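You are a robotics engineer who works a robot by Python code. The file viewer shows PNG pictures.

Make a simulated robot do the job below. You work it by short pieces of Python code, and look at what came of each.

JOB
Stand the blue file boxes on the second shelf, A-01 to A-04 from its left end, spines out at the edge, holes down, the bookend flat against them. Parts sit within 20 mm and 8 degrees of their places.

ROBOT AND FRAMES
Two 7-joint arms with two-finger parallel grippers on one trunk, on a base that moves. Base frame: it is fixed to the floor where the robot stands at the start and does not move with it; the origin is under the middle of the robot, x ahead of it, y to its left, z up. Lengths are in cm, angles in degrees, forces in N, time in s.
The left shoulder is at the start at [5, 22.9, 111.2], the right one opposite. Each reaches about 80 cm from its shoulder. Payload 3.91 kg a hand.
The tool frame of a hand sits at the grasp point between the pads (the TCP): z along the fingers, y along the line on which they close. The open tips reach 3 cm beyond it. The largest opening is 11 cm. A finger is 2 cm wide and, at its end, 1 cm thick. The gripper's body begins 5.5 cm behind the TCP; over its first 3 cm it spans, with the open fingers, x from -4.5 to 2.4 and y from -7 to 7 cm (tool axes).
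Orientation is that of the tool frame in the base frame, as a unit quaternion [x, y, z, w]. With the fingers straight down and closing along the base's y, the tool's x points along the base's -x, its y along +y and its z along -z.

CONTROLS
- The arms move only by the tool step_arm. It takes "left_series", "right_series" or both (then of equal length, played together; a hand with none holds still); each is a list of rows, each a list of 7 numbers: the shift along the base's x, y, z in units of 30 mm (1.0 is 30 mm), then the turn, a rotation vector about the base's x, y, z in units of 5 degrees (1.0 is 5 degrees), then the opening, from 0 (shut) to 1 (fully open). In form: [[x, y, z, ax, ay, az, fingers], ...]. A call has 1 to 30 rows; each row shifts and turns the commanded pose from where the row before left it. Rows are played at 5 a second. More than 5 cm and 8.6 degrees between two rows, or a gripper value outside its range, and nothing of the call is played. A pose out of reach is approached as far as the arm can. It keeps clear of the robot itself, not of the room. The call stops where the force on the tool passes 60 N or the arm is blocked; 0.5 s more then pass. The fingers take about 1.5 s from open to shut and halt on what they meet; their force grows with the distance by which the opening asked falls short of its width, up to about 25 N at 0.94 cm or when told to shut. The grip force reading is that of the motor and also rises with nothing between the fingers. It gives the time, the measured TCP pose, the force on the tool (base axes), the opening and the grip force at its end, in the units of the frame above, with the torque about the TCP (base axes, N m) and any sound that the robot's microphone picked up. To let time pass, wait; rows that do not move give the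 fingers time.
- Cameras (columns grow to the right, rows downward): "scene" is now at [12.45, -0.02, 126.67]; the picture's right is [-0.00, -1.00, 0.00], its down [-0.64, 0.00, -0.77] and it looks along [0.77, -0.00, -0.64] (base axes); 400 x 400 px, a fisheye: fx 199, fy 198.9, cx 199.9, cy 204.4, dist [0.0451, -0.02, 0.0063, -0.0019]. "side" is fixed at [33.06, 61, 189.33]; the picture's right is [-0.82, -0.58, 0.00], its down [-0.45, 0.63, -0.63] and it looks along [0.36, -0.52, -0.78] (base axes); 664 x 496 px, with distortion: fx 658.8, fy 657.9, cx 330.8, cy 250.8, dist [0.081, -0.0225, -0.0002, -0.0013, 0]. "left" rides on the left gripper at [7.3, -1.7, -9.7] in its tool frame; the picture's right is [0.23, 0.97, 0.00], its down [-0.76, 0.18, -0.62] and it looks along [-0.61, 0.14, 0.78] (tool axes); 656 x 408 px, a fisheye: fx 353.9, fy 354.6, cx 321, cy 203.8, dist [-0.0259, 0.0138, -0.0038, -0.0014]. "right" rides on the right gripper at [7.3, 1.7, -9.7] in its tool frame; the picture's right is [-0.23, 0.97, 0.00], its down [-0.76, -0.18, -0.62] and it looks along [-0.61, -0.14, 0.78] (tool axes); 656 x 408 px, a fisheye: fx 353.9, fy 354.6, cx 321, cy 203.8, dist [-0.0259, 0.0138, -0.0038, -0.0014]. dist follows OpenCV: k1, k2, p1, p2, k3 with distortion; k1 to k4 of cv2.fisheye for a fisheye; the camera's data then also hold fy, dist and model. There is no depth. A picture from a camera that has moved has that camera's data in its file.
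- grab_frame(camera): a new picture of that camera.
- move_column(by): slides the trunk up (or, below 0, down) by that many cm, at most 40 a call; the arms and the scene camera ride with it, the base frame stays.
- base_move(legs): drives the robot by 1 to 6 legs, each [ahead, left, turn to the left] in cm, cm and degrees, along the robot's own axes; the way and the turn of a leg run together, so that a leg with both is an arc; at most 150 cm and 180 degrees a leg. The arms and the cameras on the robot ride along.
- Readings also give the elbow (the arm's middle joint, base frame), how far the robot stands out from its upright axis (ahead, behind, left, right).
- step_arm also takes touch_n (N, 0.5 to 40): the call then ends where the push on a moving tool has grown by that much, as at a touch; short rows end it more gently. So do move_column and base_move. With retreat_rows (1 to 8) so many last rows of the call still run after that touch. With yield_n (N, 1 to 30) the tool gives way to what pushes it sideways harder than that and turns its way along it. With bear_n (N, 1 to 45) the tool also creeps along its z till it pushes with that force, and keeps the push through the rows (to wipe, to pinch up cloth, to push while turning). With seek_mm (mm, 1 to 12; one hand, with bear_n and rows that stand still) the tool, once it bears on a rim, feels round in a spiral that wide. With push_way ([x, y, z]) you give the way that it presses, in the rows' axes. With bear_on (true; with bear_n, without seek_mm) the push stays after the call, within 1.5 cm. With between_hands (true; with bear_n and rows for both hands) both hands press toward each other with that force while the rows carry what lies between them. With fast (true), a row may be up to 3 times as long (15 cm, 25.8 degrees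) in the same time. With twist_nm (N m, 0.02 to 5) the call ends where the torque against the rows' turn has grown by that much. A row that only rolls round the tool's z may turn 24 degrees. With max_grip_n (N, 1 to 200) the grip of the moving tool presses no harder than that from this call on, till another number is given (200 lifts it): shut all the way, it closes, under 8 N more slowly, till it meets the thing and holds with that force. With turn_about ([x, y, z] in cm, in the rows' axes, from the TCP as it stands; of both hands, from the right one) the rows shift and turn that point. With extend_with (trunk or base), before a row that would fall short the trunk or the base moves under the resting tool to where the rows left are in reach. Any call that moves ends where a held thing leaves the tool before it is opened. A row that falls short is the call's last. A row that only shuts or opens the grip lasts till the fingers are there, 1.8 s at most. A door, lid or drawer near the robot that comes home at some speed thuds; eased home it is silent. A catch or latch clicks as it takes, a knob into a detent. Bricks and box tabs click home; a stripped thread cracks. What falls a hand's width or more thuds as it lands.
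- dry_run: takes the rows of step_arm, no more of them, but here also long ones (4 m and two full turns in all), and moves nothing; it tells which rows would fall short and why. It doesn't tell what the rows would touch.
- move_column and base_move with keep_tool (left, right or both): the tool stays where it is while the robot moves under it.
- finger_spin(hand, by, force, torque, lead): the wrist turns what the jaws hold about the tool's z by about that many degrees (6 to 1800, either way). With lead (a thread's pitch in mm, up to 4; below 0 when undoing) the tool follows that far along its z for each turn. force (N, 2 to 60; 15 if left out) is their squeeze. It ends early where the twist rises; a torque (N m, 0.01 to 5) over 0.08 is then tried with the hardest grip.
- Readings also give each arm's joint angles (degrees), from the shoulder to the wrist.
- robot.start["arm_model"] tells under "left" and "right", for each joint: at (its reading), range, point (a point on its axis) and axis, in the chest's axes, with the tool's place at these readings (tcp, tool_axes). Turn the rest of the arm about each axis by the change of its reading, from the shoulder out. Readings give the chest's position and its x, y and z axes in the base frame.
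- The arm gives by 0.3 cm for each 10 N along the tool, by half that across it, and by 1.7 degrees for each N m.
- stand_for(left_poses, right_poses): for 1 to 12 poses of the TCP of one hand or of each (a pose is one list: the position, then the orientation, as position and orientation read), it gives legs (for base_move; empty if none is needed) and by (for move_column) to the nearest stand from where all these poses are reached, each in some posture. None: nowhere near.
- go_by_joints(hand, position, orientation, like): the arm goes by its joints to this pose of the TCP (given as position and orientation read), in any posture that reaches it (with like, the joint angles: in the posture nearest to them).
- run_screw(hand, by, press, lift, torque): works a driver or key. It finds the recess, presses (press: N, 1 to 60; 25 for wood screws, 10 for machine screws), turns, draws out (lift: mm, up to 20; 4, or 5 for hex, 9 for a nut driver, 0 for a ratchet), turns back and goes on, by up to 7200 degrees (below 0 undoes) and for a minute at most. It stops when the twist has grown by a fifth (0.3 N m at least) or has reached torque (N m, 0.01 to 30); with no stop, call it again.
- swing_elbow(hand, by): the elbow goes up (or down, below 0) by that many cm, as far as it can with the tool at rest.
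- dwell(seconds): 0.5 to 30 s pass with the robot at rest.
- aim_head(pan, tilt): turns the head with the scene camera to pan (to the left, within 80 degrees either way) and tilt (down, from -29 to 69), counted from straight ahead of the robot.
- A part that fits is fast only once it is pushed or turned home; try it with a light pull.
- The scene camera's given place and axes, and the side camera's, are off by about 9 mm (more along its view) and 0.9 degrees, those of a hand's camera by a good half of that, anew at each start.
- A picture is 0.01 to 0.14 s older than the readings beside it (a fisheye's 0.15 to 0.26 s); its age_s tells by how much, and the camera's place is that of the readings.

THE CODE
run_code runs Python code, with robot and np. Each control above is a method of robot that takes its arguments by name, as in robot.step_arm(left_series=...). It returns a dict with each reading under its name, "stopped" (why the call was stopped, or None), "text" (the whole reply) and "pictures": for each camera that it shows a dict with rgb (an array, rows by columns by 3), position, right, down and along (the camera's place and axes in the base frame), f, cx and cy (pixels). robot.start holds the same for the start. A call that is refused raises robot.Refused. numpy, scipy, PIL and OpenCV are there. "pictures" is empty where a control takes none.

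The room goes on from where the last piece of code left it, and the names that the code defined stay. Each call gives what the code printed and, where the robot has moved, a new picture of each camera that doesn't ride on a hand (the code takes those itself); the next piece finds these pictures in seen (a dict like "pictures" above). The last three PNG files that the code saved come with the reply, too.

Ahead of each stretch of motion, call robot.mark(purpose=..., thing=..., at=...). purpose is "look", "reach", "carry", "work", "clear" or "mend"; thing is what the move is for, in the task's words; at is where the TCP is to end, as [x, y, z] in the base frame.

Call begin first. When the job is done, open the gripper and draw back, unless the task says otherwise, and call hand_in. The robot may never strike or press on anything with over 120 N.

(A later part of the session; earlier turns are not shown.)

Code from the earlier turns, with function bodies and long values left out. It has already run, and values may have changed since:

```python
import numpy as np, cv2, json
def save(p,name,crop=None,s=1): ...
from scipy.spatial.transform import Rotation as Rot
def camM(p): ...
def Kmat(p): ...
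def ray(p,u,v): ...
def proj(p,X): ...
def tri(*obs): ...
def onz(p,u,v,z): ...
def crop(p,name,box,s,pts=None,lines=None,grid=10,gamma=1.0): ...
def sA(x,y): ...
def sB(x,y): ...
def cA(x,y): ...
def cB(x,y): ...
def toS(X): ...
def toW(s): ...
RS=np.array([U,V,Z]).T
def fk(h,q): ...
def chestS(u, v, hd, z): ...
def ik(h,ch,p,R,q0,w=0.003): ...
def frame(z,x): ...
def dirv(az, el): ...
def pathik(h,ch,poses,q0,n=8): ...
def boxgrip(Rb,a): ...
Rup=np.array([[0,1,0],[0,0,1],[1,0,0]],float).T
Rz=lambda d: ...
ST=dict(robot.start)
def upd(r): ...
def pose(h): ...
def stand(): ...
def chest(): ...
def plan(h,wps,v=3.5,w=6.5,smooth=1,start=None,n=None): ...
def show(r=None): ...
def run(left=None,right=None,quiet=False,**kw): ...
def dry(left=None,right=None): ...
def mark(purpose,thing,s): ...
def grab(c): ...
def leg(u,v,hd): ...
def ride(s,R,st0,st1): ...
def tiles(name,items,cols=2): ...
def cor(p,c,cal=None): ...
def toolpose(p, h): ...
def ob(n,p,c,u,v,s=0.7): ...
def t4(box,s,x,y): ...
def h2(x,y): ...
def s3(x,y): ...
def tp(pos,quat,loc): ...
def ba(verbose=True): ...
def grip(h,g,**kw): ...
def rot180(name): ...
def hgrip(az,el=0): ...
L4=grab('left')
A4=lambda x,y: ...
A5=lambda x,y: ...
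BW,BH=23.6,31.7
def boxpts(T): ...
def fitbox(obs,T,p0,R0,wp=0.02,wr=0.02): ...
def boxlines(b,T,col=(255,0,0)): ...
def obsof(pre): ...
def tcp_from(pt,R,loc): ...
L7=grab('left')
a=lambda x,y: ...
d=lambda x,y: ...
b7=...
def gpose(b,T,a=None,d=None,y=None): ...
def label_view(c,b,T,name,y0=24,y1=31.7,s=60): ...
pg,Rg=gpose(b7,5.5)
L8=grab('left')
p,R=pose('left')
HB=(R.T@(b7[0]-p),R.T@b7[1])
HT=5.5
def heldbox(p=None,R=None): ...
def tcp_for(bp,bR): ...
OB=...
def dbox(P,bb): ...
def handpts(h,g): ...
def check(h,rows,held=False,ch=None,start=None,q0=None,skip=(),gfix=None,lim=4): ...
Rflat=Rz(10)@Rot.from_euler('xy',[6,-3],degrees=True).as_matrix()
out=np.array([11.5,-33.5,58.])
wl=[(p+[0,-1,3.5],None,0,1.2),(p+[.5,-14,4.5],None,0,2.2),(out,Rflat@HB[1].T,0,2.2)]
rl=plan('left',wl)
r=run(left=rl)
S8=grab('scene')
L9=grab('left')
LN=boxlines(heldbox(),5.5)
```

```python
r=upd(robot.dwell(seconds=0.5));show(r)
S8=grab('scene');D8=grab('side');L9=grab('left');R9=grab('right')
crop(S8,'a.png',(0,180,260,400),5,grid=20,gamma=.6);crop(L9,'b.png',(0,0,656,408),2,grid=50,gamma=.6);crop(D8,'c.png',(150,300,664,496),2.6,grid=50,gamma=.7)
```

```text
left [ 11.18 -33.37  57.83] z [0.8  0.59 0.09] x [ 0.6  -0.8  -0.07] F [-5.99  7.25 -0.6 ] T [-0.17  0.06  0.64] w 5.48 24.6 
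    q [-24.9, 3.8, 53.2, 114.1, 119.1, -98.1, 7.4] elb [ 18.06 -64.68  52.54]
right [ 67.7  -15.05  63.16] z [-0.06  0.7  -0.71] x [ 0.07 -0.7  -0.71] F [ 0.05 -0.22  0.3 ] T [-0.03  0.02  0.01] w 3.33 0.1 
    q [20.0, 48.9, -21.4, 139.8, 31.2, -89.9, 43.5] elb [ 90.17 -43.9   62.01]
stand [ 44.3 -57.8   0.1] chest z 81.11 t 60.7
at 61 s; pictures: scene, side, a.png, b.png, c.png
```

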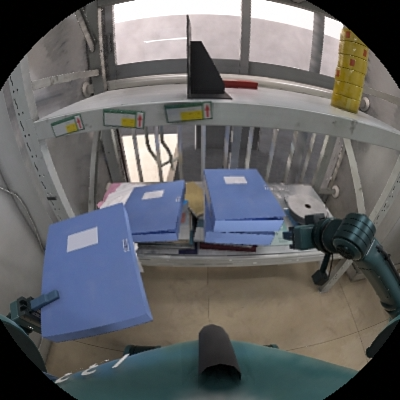

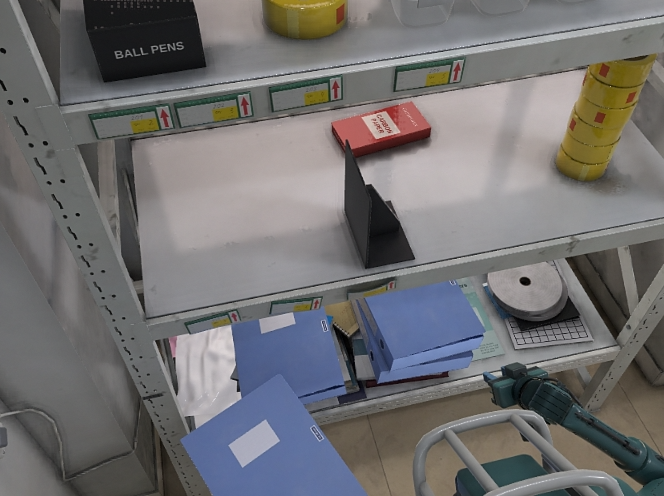

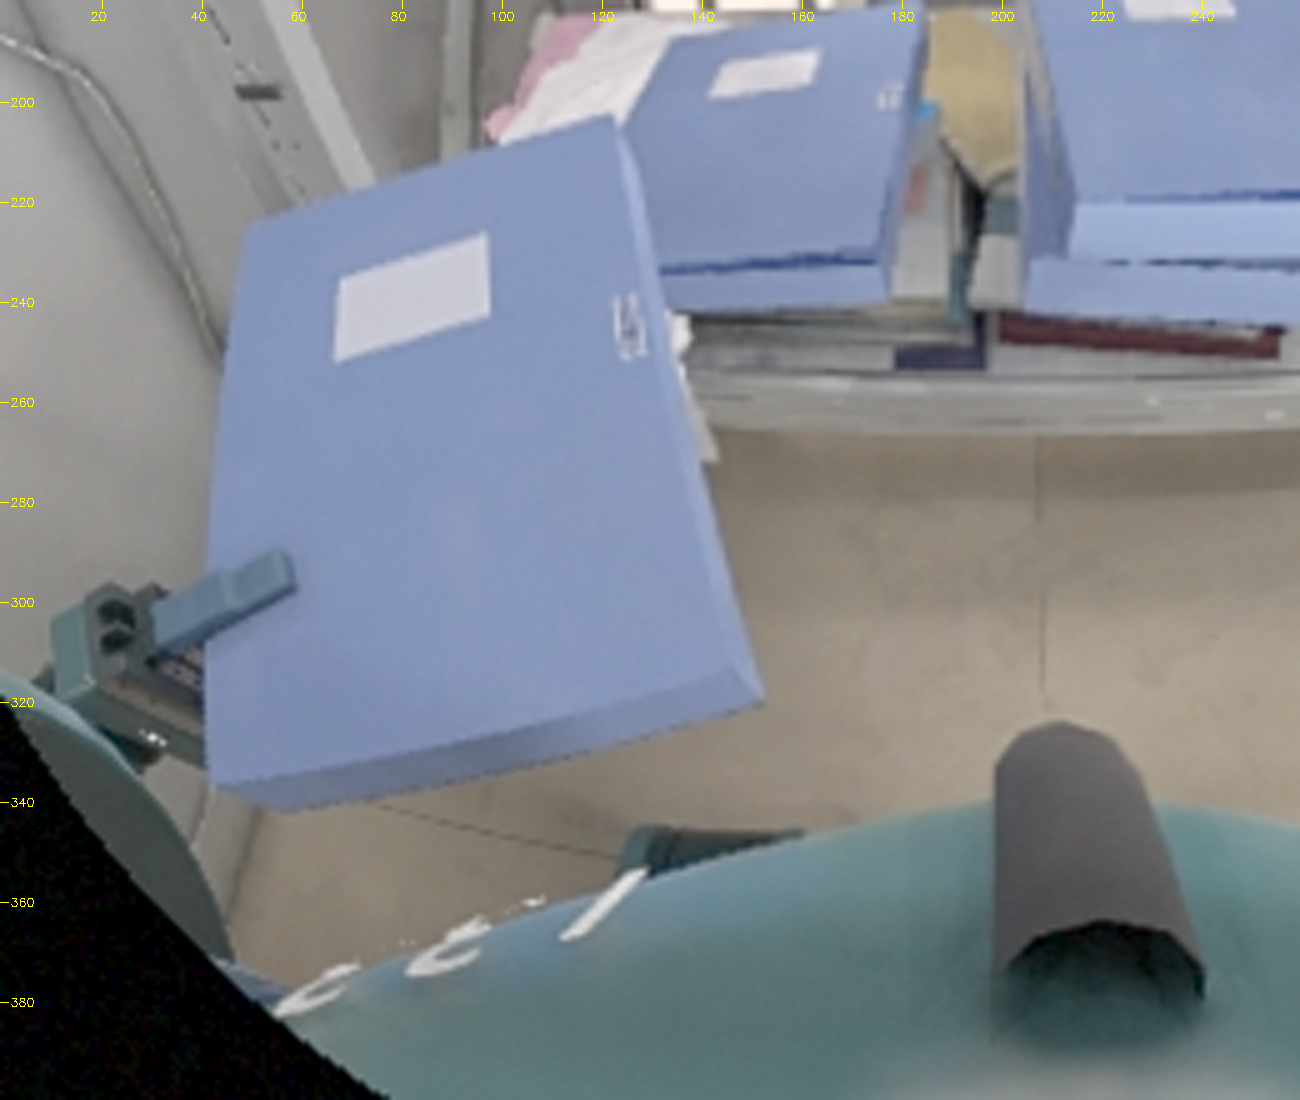

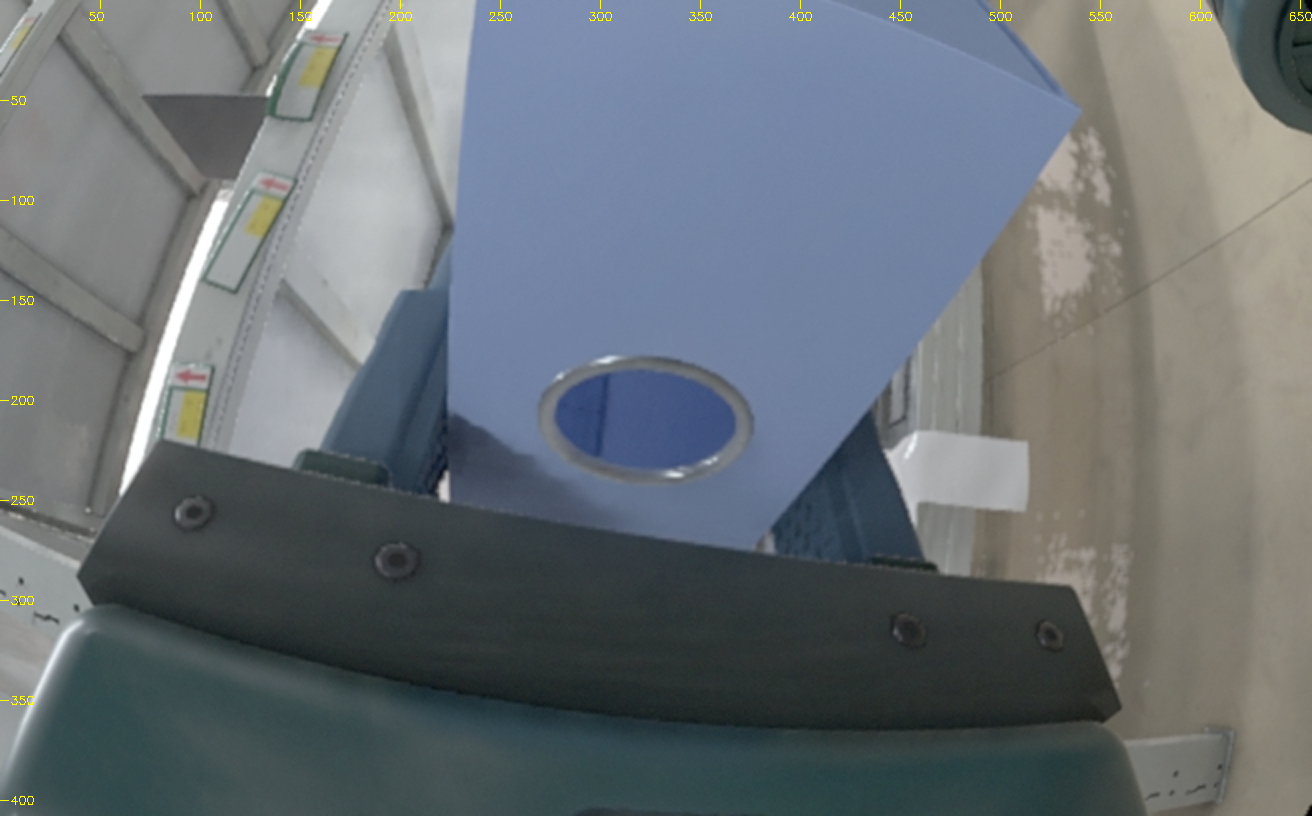

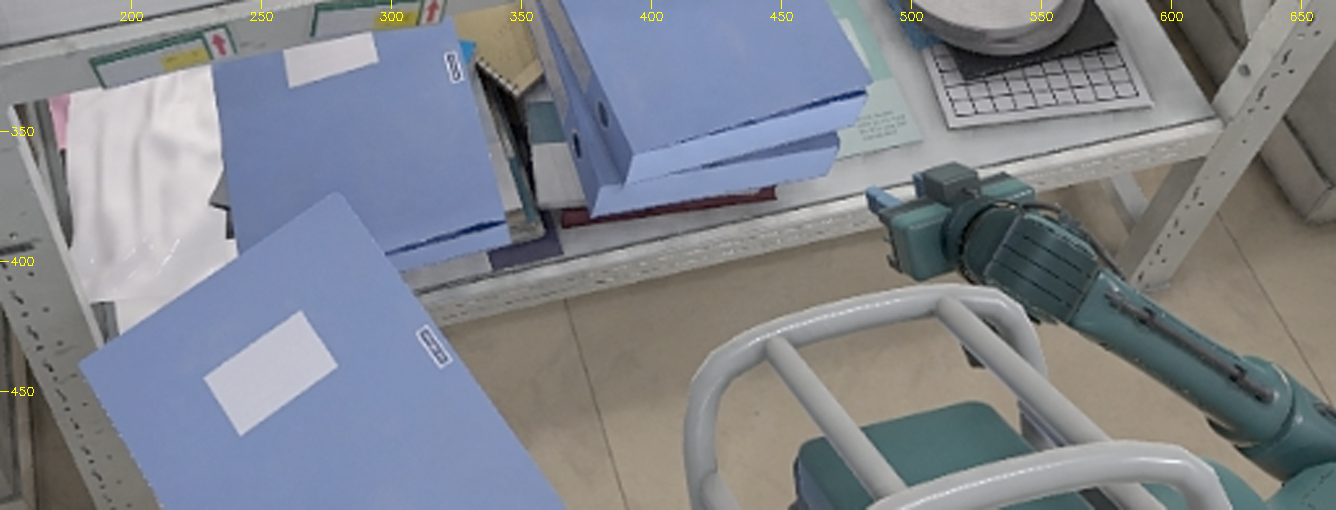

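```python
cS=cor(S8,'scene');cD=cor(D8,'side');cL=cor(L9,'left')
a=lambda x,y:t4((0,180),5,x,y);d=lambda x,y:t4((150,300),2.6,x,y)
hb=heldbox()
b8=fitbox([('BL top',cS,*a(247,224)),('BR top',cS,*a(613,114)),('FL top',cS,*a(210,787)),('FL bot',cS,*a(285,813)),('FR bot',cS,*a(766,700)),('FR top',cS,*a(733,666)),('BL top',cD,*d(79,361)),('BR top',cD,*d(336,192)),('FL bot',cL,*h2(1082,109))],5.5,*hb)
p,R=pose('left');HB=(R.T@(b8[0]-p),R.T@b8[1])
def gripinfo():
    Rt=HB[1].T;print('TCP in box',-Rt@HB[0],'tool z in box',Rt[:,2],'a',np.degrees(np.arctan2(Rt[1,2],Rt[0,2])).round(1),'y',Rt[:,1])
gripinfo()
def upR(az=90,pitch=0): return Rz(az-90)@Rot.from_euler('x',-pitch,degrees=True).as_matrix()@Rup
Ru=upR(55)@HB[1].T
rv=Rot.from_matrix(Ru@R.T).as_rotvec();print(np.degrees(rv))
Rmid=Rot.from_rotvec(rv*.5).as_matrix()@R
wl=[(p+[-2,2,1.5],None,0,1.2),([4.5,-30,62],Rmid,0),([3,-26,65],Ru,0)]
rl=plan('left',wl,v=2.5,w=6);dry(left=rl);q,e=check('left',rl,True,lim=7)
pp,RR=p.copy(),R.copy()
for rw in rl:
    pp=pp+np.array(rw[:3])*3@RS;RR=Rot.from_rotvec(np.radians(np.array(rw[3:6])*5@RS)).as_matrix()@RR;bb=heldbox(pp,RR)
    print([ (bb[0]+bb[1]@np.array(k)).round(0) for k in [(0,0,0),(BW,0,0),(BW,0,5.5),(BW,BH,0),(0,BH,0)]])
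```

```text
box [ 12.41 -41.28  54.3 ] X [0.92 0.38 0.06] Y [-0.38  0.92  0.1 ] res [-0.5  0.6 -0.4 -0.6  0.6  0.1  0.8  0.1  0.3  0.4  0.2  0.9  0.4  2.4  0.7  0.4 -0.4  0.3]
TCP in box [2.09 8.09 2.6 ] tool z in box [0.97 0.25 0.  ] a 14.3 y [ 0.01 -0.01 -1.  ]
[64.81 55.69 29.19]
20 rows: every row is in reach
ik err 0.00 q [ -7.   6.  62. 111. 114. -88. -66.] elb [ 17. -56.  51.] wr [ -8. -41.  60.] {('box', 'upL'): (np.float64(5.2), 6), ('box', 'beam2'): (np.float64(0.6), 14), ('box', 'pileL'): (np.float64(4.9), 19)}
[array([ 12., -41.,  54.]), array([ 34., -32.,  56.]), array([ 34., -33.,  61.]), array([22., -3., 59.]), array([  0., -12.,  58.])]
[array([ 12., -41.,  55.]), array([ 33., -32.,  56.]), array([ 33., -32.,  62.]), array([21., -3., 60.]), array([ -0., -11.,  58.])]
[array([ 11., -40.,  55.]), array([ 33., -31.,  57.]), array([ 33., -32.,  62.]), array([21., -2., 60.]), array([ -1., -11.,  59.])]
[array([ 10., -39.,  56.]), array([ 32., -30.,  57.]), array([ 32., -31.,  62.]), array([19., -1., 61.]), array([ -2., -10.,  60.])]
[array([ 10., -39.,  55.]), array([ 31., -29.,  56.]), array([ 31., -30.,  61.]), array([18., -1., 63.]), array([ -3., -11.,  62.])]
[array([  9., -38.,  55.]), array([ 30., -28.,  55.]), array([ 31., -29.,  60.]), array([17., -1., 65.]), array([ -4., -11.,  65.])]
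[array([  8., -37.,  55.]), array([ 29., -26.,  54.]), array([ 30., -28.,  59.]), array([15., -1., 67.]), array([ -5., -12.,  68.])]
[array([  7., -37.,  55.]), array([ 28., -25.,  54.]), array([ 29., -27.,  59.]), array([14., -1., 69.]), array([ -6., -13.,  70.])]
[array([  7., -36.,  55.]), array([ 27., -23.,  53.]), array([ 28., -26.,  58.]), array([13., -1., 71.]), array([ -7., -14.,  72.])]
[array([  6., -35.,  54.]), array([ 25., -22.,  53.]), array([ 27., -25.,  57.]), array([12., -1., 73.]), array([ -7., -15.,  75.])]
[array([  5., -35.,  54.]), array([ 24., -20.,  53.]), array([ 26., -23.,  56.]), array([12., -2., 75.]), array([ -7., -16.,  77.])]
[array([  4., -34.,  55.]), array([ 22., -19.,  53.]), array([ 25., -22.,  56.]), array([11., -2., 77.]), array([ -7., -17.,  79.])]
[array([  4., -33.,  55.]), array([ 21., -17.,  53.]), array([ 24., -20.,  56.]), array([11., -3., 79.]), array([ -6., -18.,  81.])]
[array([  3., -32.,  55.]), array([ 20., -15.,  53.]), array([ 23., -19.,  56.]), array([11., -3., 81.]), array([ -6., -20.,  83.])]
[array([  2., -30.,  55.]), array([ 19., -13.,  53.]), array([ 22., -17.,  56.]), array([11., -4., 83.]), array([ -5., -21.,  84.])]
[array([  2., -29.,  55.]), array([ 17., -12.,  54.]), array([ 21., -15.,  56.]), array([12., -4., 84.]), array([ -4., -22.,  86.])]
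[array([  1., -28.,  56.]), array([ 16., -10.,  55.]), array([ 20., -13.,  56.]), array([12., -5., 86.]), array([ -3., -23.,  87.])]
[array([  0., -27.,  56.]), array([15., -8., 56.]), array([ 19., -12.,  56.]), array([13., -6., 87.]), array([ -2., -25.,  88.])]
[array([ -0., -26.,  57.]), array([14., -7., 57.]), array([ 18., -10.,  57.]), array([13., -7., 88.]), array([ -1., -26.,  88.])]
[array([ -0., -26.,  57.]), array([13., -7., 57.]), array([ 18., -10.,  57.]), array([13., -7., 89.]), array([ -0., -26.,  89.])]
at 61 s; pictures: scene, side
```

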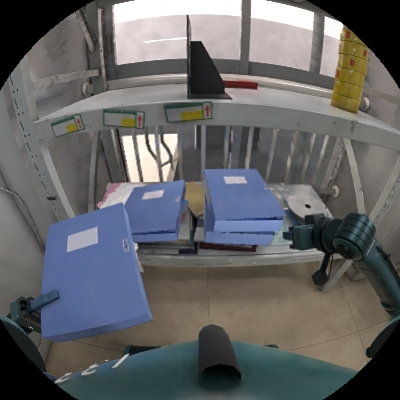

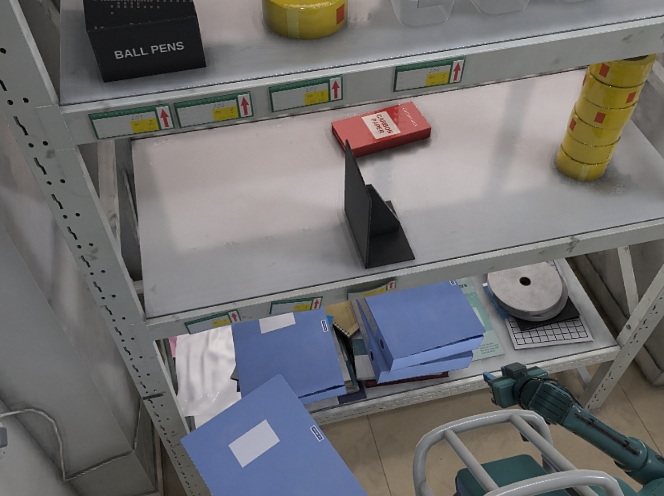

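```python
Ru=upR(50)@HB[1].T
rv=Rot.from_matrix(Ru@R.T).as_rotvec();Rmid=Rot.from_rotvec(rv*.55).as_matrix()@R
wl=[(p+[-2.5,1.5,1],None,0,1.2),([3,-33,60],Rmid,0),([2.5,-28,64],Ru,0)]
rl=plan('left',wl,v=2.5,w=6);dry(left=rl);q,e=check('left',rl,True,lim=7)
mark('carry','blue file box',[2.5,-28,64])
r=run(left=rl[:5]);
if abs(np.array(ST['left_ft_force'])[:2]).max()<2.5:
    r=run(left=rl[5:])
S9=grab('scene');crop(cor(S9,'scene'),'a.png',(0,100,260,400),4,lines=boxlines(heldbox(),5.5),grid=20)
```

```text
20 rows: every row is in reach
ik err 0.00 q [-10.   8.  63. 107. 119. -93. -68.] elb [ 15. -57.  51.] wr [ -9. -42.  59.] {('box', 'upL'): (np.float64(6.1), 4), ('box', 'beam2'): (np.float64(4.3), 14), ('box', 'pileL'): (np.float64(5.8), 0)}
left [  8.08 -32.14  59.27] z [0.8  0.59 0.08] x [ 0.6  -0.78 -0.2 ] F [ 0.6   0.38 -2.4 ] T [-0.25  0.12  0.02] w 5.48 25.1 
    q [-21.2, 8.8, 55.8, 110.2, 120.3, -99.4, 3.1] elb [ 14.74 -63.09  52.28]
right [ 67.72 -15.06  63.16] z [-0.06  0.71 -0.71] x [ 0.06 -0.7  -0.71] F [-0.6  -0.38  0.2 ] T [ 0.    0.01 -0.01] w 3.33 0.0 
    q [20.0, 48.9, -21.4, 139.8, 31.2, -89.9, 43.5] elb [ 90.17 -43.9   62.01]
stand [ 44.3 -57.8   0.1] chest z 81.11 t 62.0
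left [  2.84 -28.11  64.15] z [0.63 0.74 0.22] x [ 0.15  0.16 -0.98] F [-0.47  0.39 -1.9 ] T [-0.18  0.12 -0.02] w 5.48 24.5 
    q [-7.0, 7.1, 64.6, 108.7, 116.2, -95.6, -65.4] elb [ 15.87 -55.82  50.74]
right [ 67.71 -15.05  63.16] z [-0.06  0.71 -0.71] x [ 0.06 -0.7  -0.71] F [ 0.45 -0.67 -0.2 ] T [ 0.03 -0.02 -0.01] w 3.33 0.1 
    q [20.0, 48.9, -21.4, 139.8, 31.1, -89.8, 43.5] elb [ 90.17 -43.9   62.01]
stand [ 44.3 -57.8   0.1] chest z 81.12 t 65.3
at 65 s; pictures: scene, side, a.png
```

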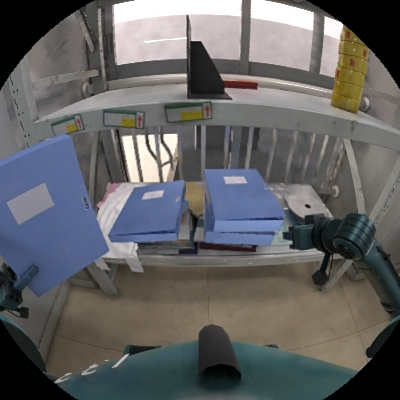

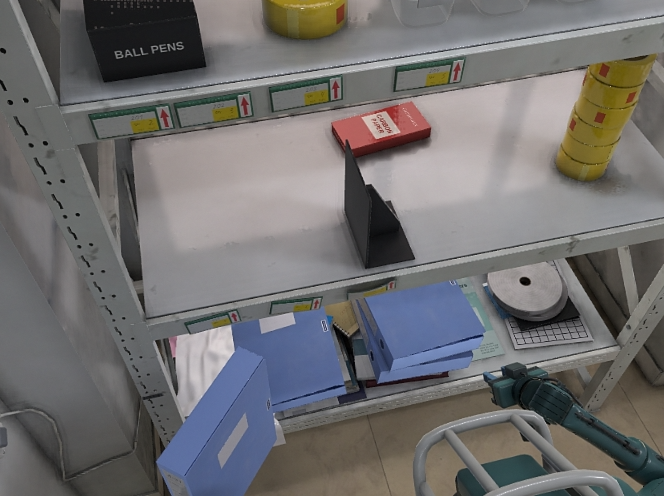

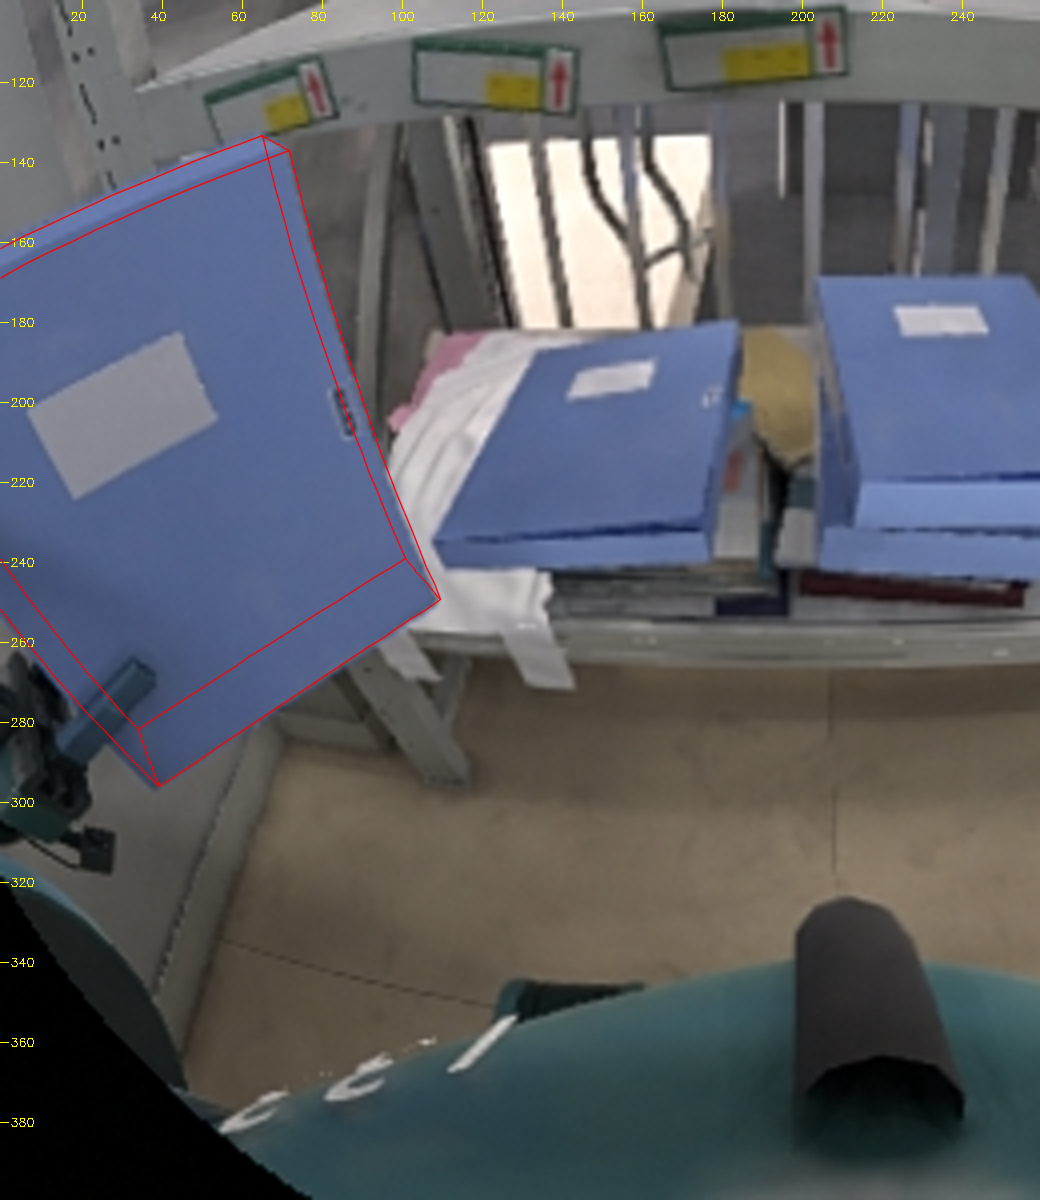

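```python
pre=np.array([12,-27,101.])
mark('carry','blue file box',pre)
r=upd(robot.move_column(by=36.5));show(r)
Ru=upR(88)@HB[1].T
rl=plan('left',[(pre,Ru,0)],v=2,w=5);d_=dry(left=rl);q,e=check('left',rl,True,lim=7)
if 'every row' in d_['text'] and not r['stopped']:
    r=run(left=rl)
    Ds=[grab('side') for i in range(4)];D9=dict(Ds[0]);D9['rgb']=np.mean([x['rgb'] for x in Ds],0).astype(np.uint8)
    c=cor(D9,'side');hb=heldbox();label_view(c,hb,5.5,'a.png',20)
    u,v=proj(c,hb[0]+hb[1]@[0,29,2.7])[0].astype(int);print(u,v);crop(c,'b.png',(u-40,max(v-40,0),u+40,min(v+50,496)),10,grid=0)
```

```text
left [  2.72 -28.1  100.53] z [0.63 0.74 0.22] x [ 0.15  0.16 -0.98] F [-0.2   0.23 -2.6 ] T [-0.17  0.12  0.03] w 5.48 24.4 
    q [-7.2, 7.4, 64.5, 108.8, 116.4, -95.3, -65.1] elb [ 15.94 -55.95  86.88]
right [ 67.62 -14.98  99.66] z [-0.06  0.7  -0.71] x [ 0.06 -0.71 -0.71] F [-0.69  0.19  0.6 ] T [-0.03  0.    0.03] w 3.33 0.2 
    q [20.6, 48.9, -21.5, 139.8, 31.5, -90.3, 43.6] elb [ 90.03 -43.57  98.29]
stand [ 44.3 -57.8   0.1] chest z 117.22 t 70.2
10 rows: every row is in reach
ik err 0.02 q [-32. -21.  40. 140. 103. -44. -85.] elb [ 32. -67.  91.] wr [ 11. -45.  96.] {('box', 'beam2'): (np.float64(3.2), 8)}
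left [ 11.93 -27.12 101.22] z [0.04 0.97 0.25] x [ 0.02  0.25 -0.97] F [ 0.14 -0.93 -2.5 ] T [-0.21  0.02 -0.02] w 5.48 24.7 
    q [-43.3, -5.0, 29.2, 140.0, 121.4, -25.2, -99.6] elb [ 23.37 -72.96  93.76]
right [ 67.61 -15.02  99.59] z [-0.06  0.71 -0.71] x [ 0.06 -0.7  -0.71] F [-0.55  0.18  0.  ] T [-0.01  0.02  0.  ] w 3.33 0.2 
    q [20.1, 48.9, -21.7, 139.7, 31.1, -89.8, 43.6] elb [ 90.19 -43.64  98.85]
stand [ 44.3 -57.8   0.1] chest z 117.44 t 73.6
207 337
at 74 s; pictures: scene, side, a.png, b.png
```

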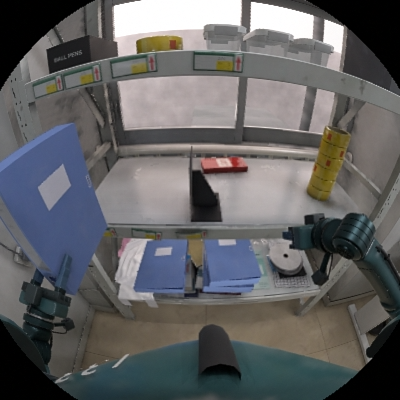

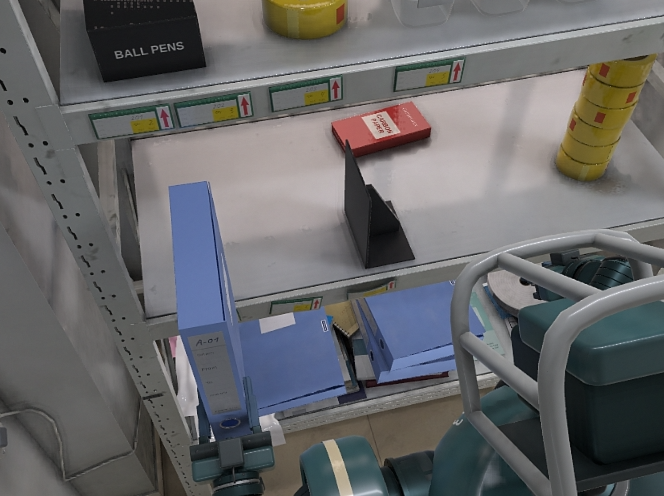

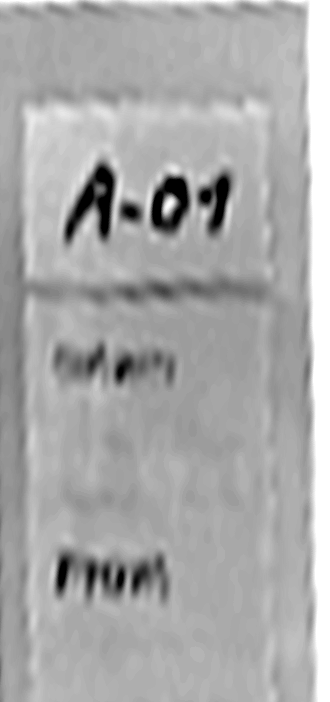

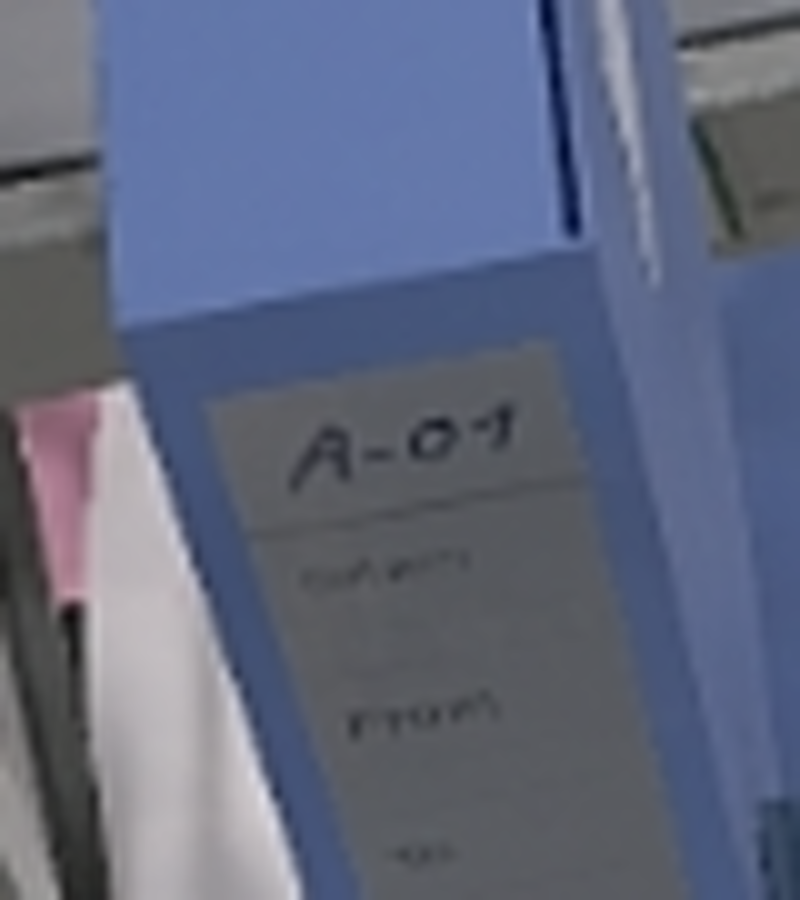

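```python
S10=grab('scene');L10=grab('left')
cS=cor(S10,'scene');cD=cor(D9,'side');cL=cor(L10,'left');hb=heldbox();LN=boxlines(hb,5.5)
crop(cD,'a.png',(150,170,290,470),4,lines=LN,grid=20);crop(cS,'b.png',(0,110,130,310),6,lines=LN,grid=20);crop(cL,'c.png',(0,0,656,408),2,lines=LN,grid=50)
```

```text
at 74 s; pictures: a.png, b.png, c.png
```

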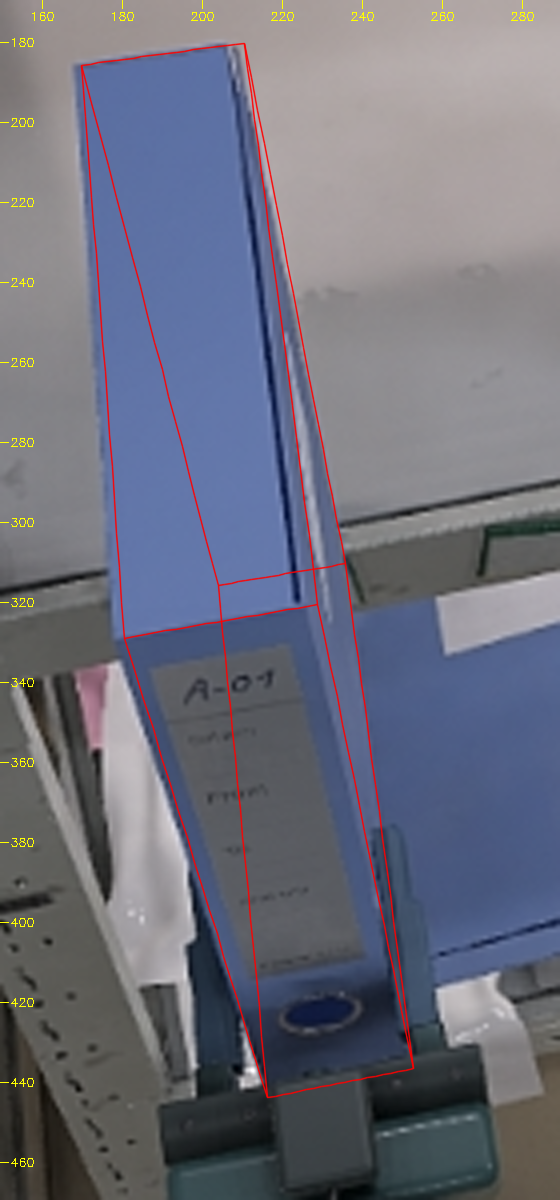

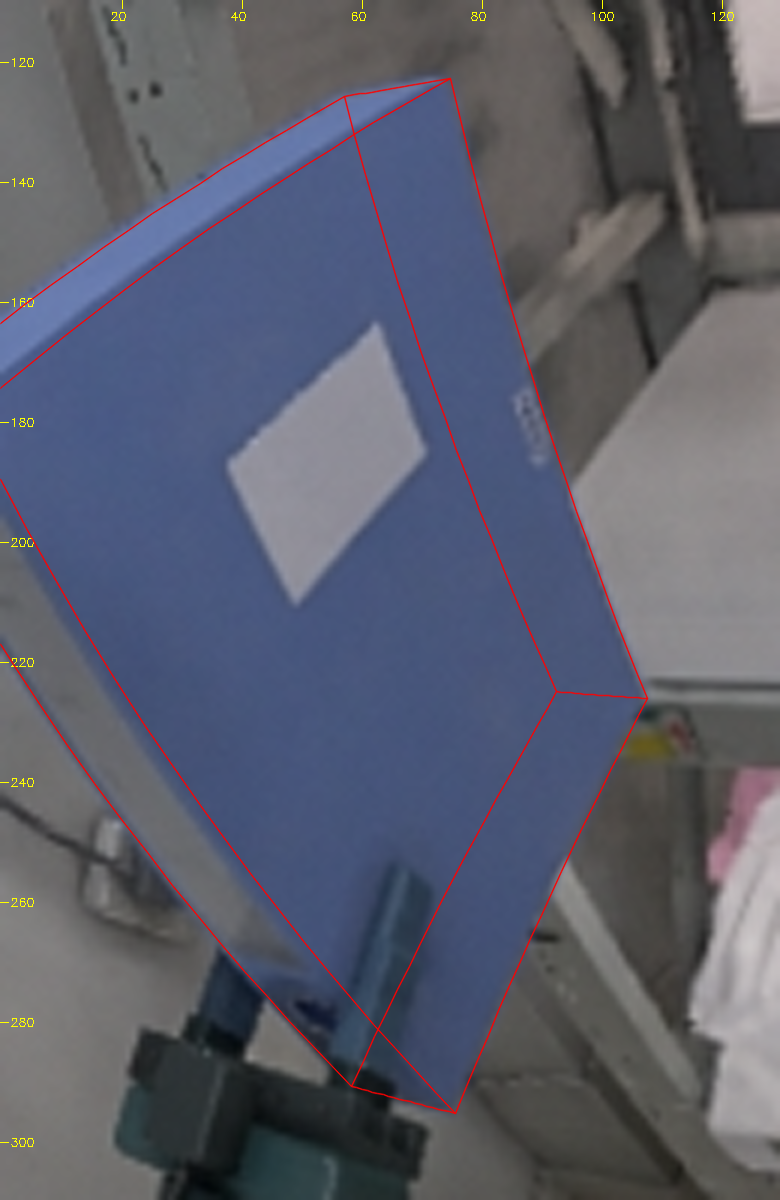

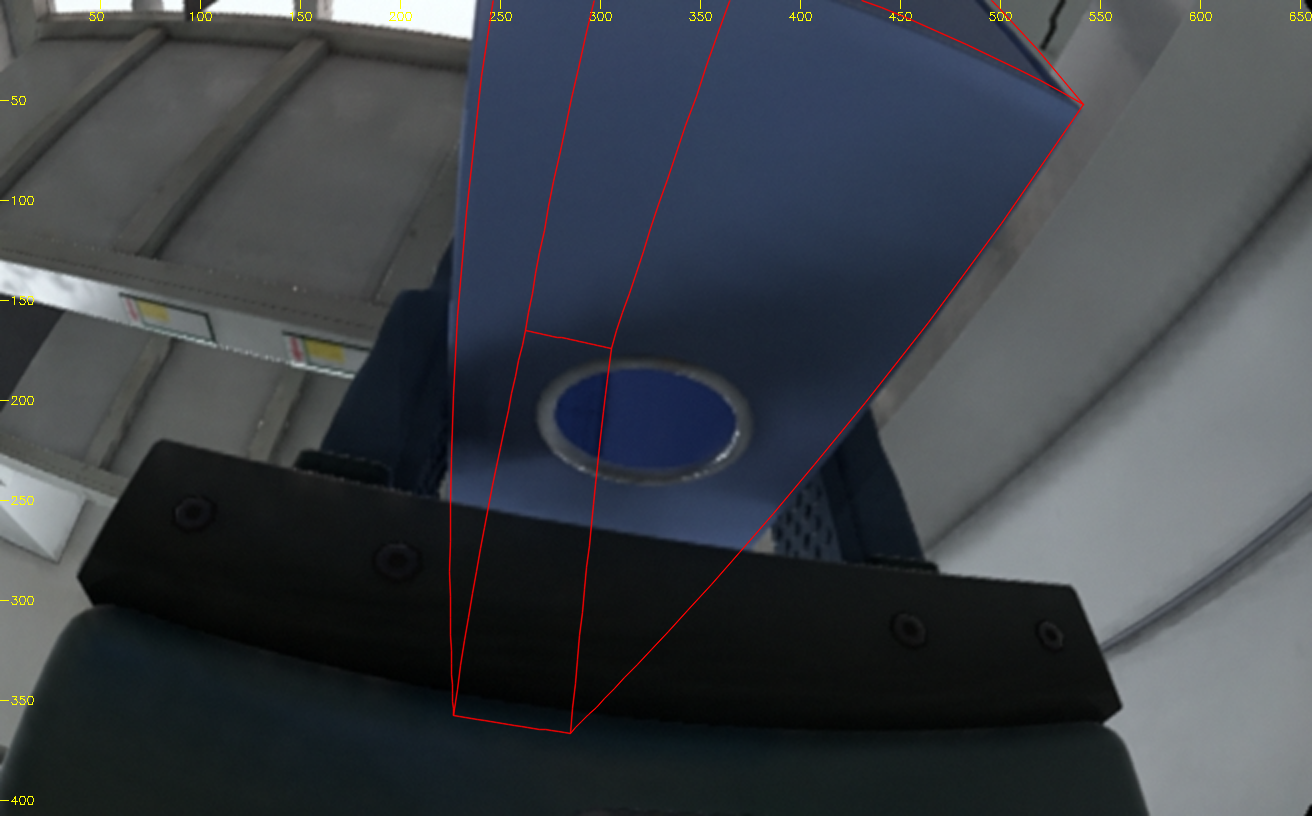

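```python
def setHB(a,d,y,T):
    global HB,HT
    Rt=boxgrip(np.eye(3),a);HB=(Rt.T@(-np.array([d,y,T/2])),Rt.T);HT=T
setHB(14.3,2.09,8.09,5.5)
SZ=90.45;VE=-2.0
pt,Rt=tcp_for([2.6,VE,SZ],Rup);print(pt)
wl=[(pt+[3,-16,2.2],Rt,0,1.8),(pt+[.3,-6,1.5],Rt,0,1.6),(pt+[0,0,1.0],Rt,0,1.2)]
rl=plan('left',wl);d_=dry(left=rl);check('left',rl,True)
mark('carry','A-01',pt)
r=run(left=rl)
if not r['stopped']:
    r=run(left=plan('left',[(pt-[0,0,.8],Rt,0,.25)],smooth=0),touch_n=3)
hb=heldbox();print(hb)
crop(cor(grab('side'),'side'),'a.png',(60,60,260,360),4,lines=boxlines(hb,5.5),grid=20);crop(cor(grab('scene'),'scene'),'b.png',(20,90,150,290),6,grid=20)
```

```text
[ 5.35  0.09 98.54]
21 rows: every row is in reach
ik err 0.01 q [  6.  22.   9.  95. 112.  -6. -89.] elb [  9. -48.  89.] wr [  5. -18.  95.] {('hand', 'upL'): (np.float64(0.9), 19), ('hand', 'beam2'): (np.float64(2.6), 20), ('hand', 'brace'): (np.float64(1.7), 20), ('box', 'upL'): (np.float64(2.8), 19), ('box', 'beam2'): (np.float64(1.0), 20), ('box', 'brace'): (np.float64(3.6), 20)}
left [ 5.48  0.33 99.4 ] z [-0.01  0.97  0.25] x [-0.    0.25 -0.97] F [-0.03 -0.42 -2.3 ] T [-0.16  0.01  0.02] w 5.48 24.6 
    q [6.9, 21.8, 8.3, 94.1, 117.1, -5.8, -94.6] elb [  9.98 -47.56  89.43]
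right [ 67.62 -15.01  99.58] z [-0.06  0.71 -0.71] x [ 0.06 -0.7  -0.71] F [ 0.8  0.3 -0.1] T [-0.04 -0.    0.  ] w 3.33 0.1 
    q [20.2, 48.9, -21.6, 139.8, 31.2, -90.0, 43.6] elb [ 90.31 -43.91  98.65]
stand [ 44.3 -57.8   0.1] chest z 117.4 t 78.7
STOPPED stopped in row 7 (left hand): the force on the tool changed by as much as was asked; the commanded pose now lies on the row's line, as far along as the tool got
left [ 5.14  0.05 98.42] z [-0.    0.97  0.25] x [ 0.    0.25 -0.97] F [0.92 0.93 2.3 ] T [-0.25 -0.    0.01] w 5.48 25.2 
    q [7.0, 18.5, 11.5, 92.6, 116.4, -10.3, -96.8] elb [ 11.5  -47.51  88.76]
right [ 67.64 -15.04  99.59] z [-0.06  0.71 -0.71] x [ 0.06 -0.7  -0.71] F [ 0.49 -0.11 -0.7 ] T [-0.03  0.02  0.01] w 3.33 0.0 
    q [20.1, 48.9, -21.6, 139.7, 31.1, -89.8, 43.6] elb [ 90.01 -43.64  98.52]
stand [ 44.3 -57.8   0.1] chest z 117.43 t 80.6
(array([ 2.42, -2.03, 90.32]), array([[-0., -0.,  1.],
       [ 1., -0.,  0.],
       [ 0.,  1.,  0.]]))
at 81 s; pictures: scene, side, a.png, b.png
```

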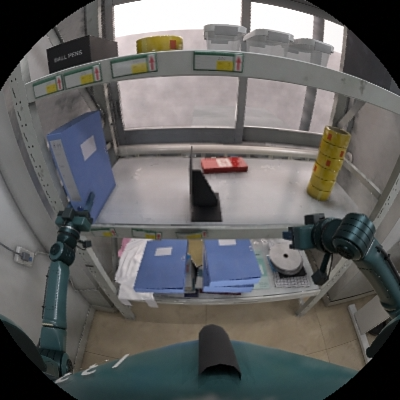

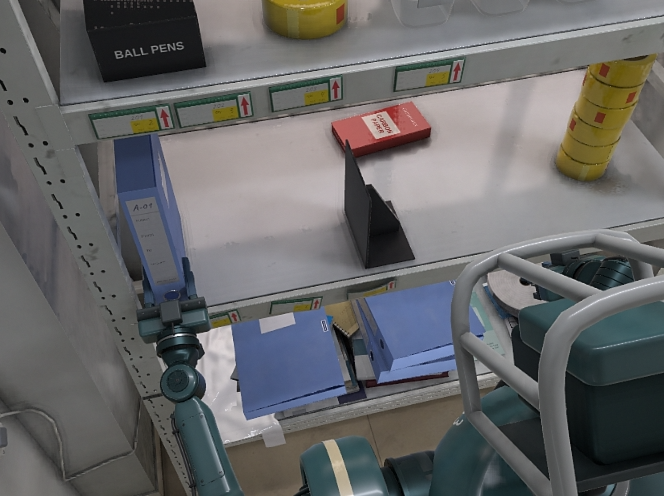

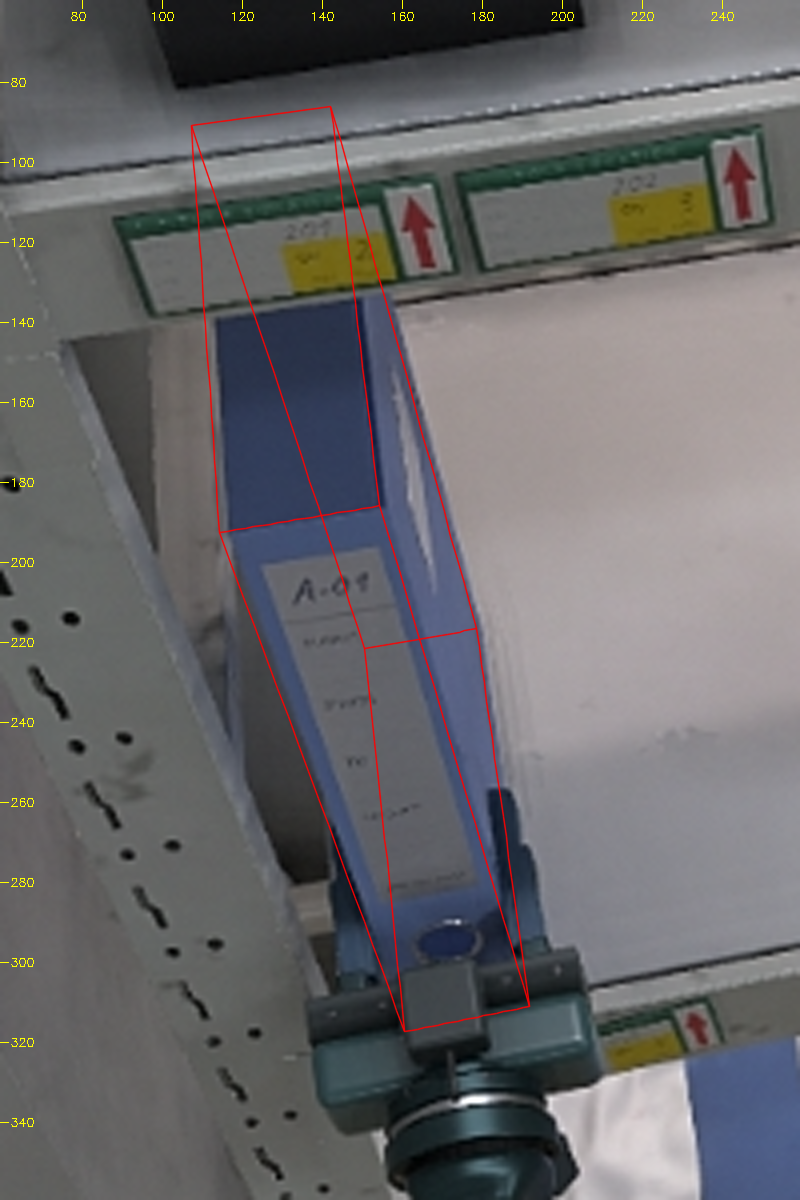

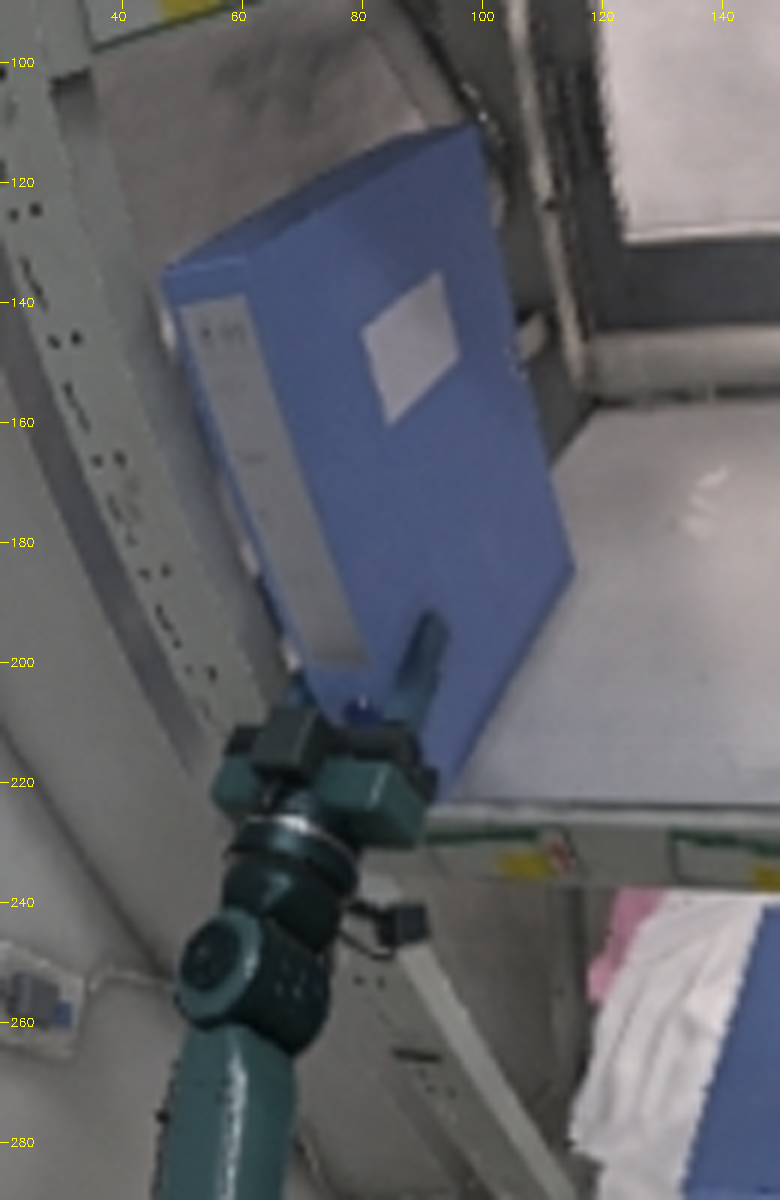

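```python
p,R=pose('left')
mark('clear','A-01',p+[0.2,-9,0])
g=6.7/11
r=run(left=[[float(x) for x in np.r_[RS@np.array([.2,0,0])/3,0,0,0,g]],[0]*6+[g],[0]*6+[g]],quiet=True);show(r)
p,R=pose('left')
r=run(left=plan('left',[(p+[0,-3,0],None,g,.8),(p+[0,-8,0],None,g,1.5)]))
crop(L4,'a.png',(320,0,480,180),6,gamma=.5);crop(L7,'b.png',(350,0,510,220),5.5,gamma=.5);crop(S9,'c.png',(100,205,215,270),11,gamma=.6)
```

```text
left [ 5.47 -0.03 98.2 ] z [-0.    0.97  0.25] x [ 0.    0.25 -0.97] F [ 0.24  0.34 -0.4 ] T [0.01 0.01 0.  ] w 6.7 0.2 
    q [6.9, 18.3, 11.3, 92.8, 116.2, -10.0, -96.8] elb [ 11.48 -47.72  88.56]
right [ 67.64 -15.03  99.59] z [-0.06  0.71 -0.71] x [ 0.06 -0.7  -0.71] F [-0.09 -0.21 -0.1 ] T [-0.04 -0.   -0.03] w 3.33 0.1 
    q [20.1, 48.9, -21.6, 139.7, 31.1, -89.9, 43.6] elb [ 90.01 -43.64  98.52]
stand [ 44.3 -57.8   0.1] chest z 117.43 t 81.2
left [ 5.51 -7.86 98.38] z [-0.    0.97  0.25] x [ 0.    0.25 -0.97] F [ 0.21 -0.09 -0.8 ] T [ 0.02 -0.01 -0.04] w 6.7 0.1 
    q [-8.5, 18.1, 16.7, 107.9, 115.3, -9.7, -92.5] elb [ 11.24 -55.36  88.25]
right [ 67.64 -15.03  99.6 ] z [-0.06  0.71 -0.71] x [ 0.06 -0.7  -0.71] F [-0.57 -0.1   0.3 ] T [0.02 0.01 0.  ] w 3.33 0.1 
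    q [20.1, 48.9, -21.6, 139.7, 31.1, -89.9, 43.6] elb [ 90.01 -43.64  98.52]
stand [ 44.3 -57.8   0.1] chest z 117.43 t 83.7
at 84 s; pictures: scene, side, a.png, b.png, c.png
```

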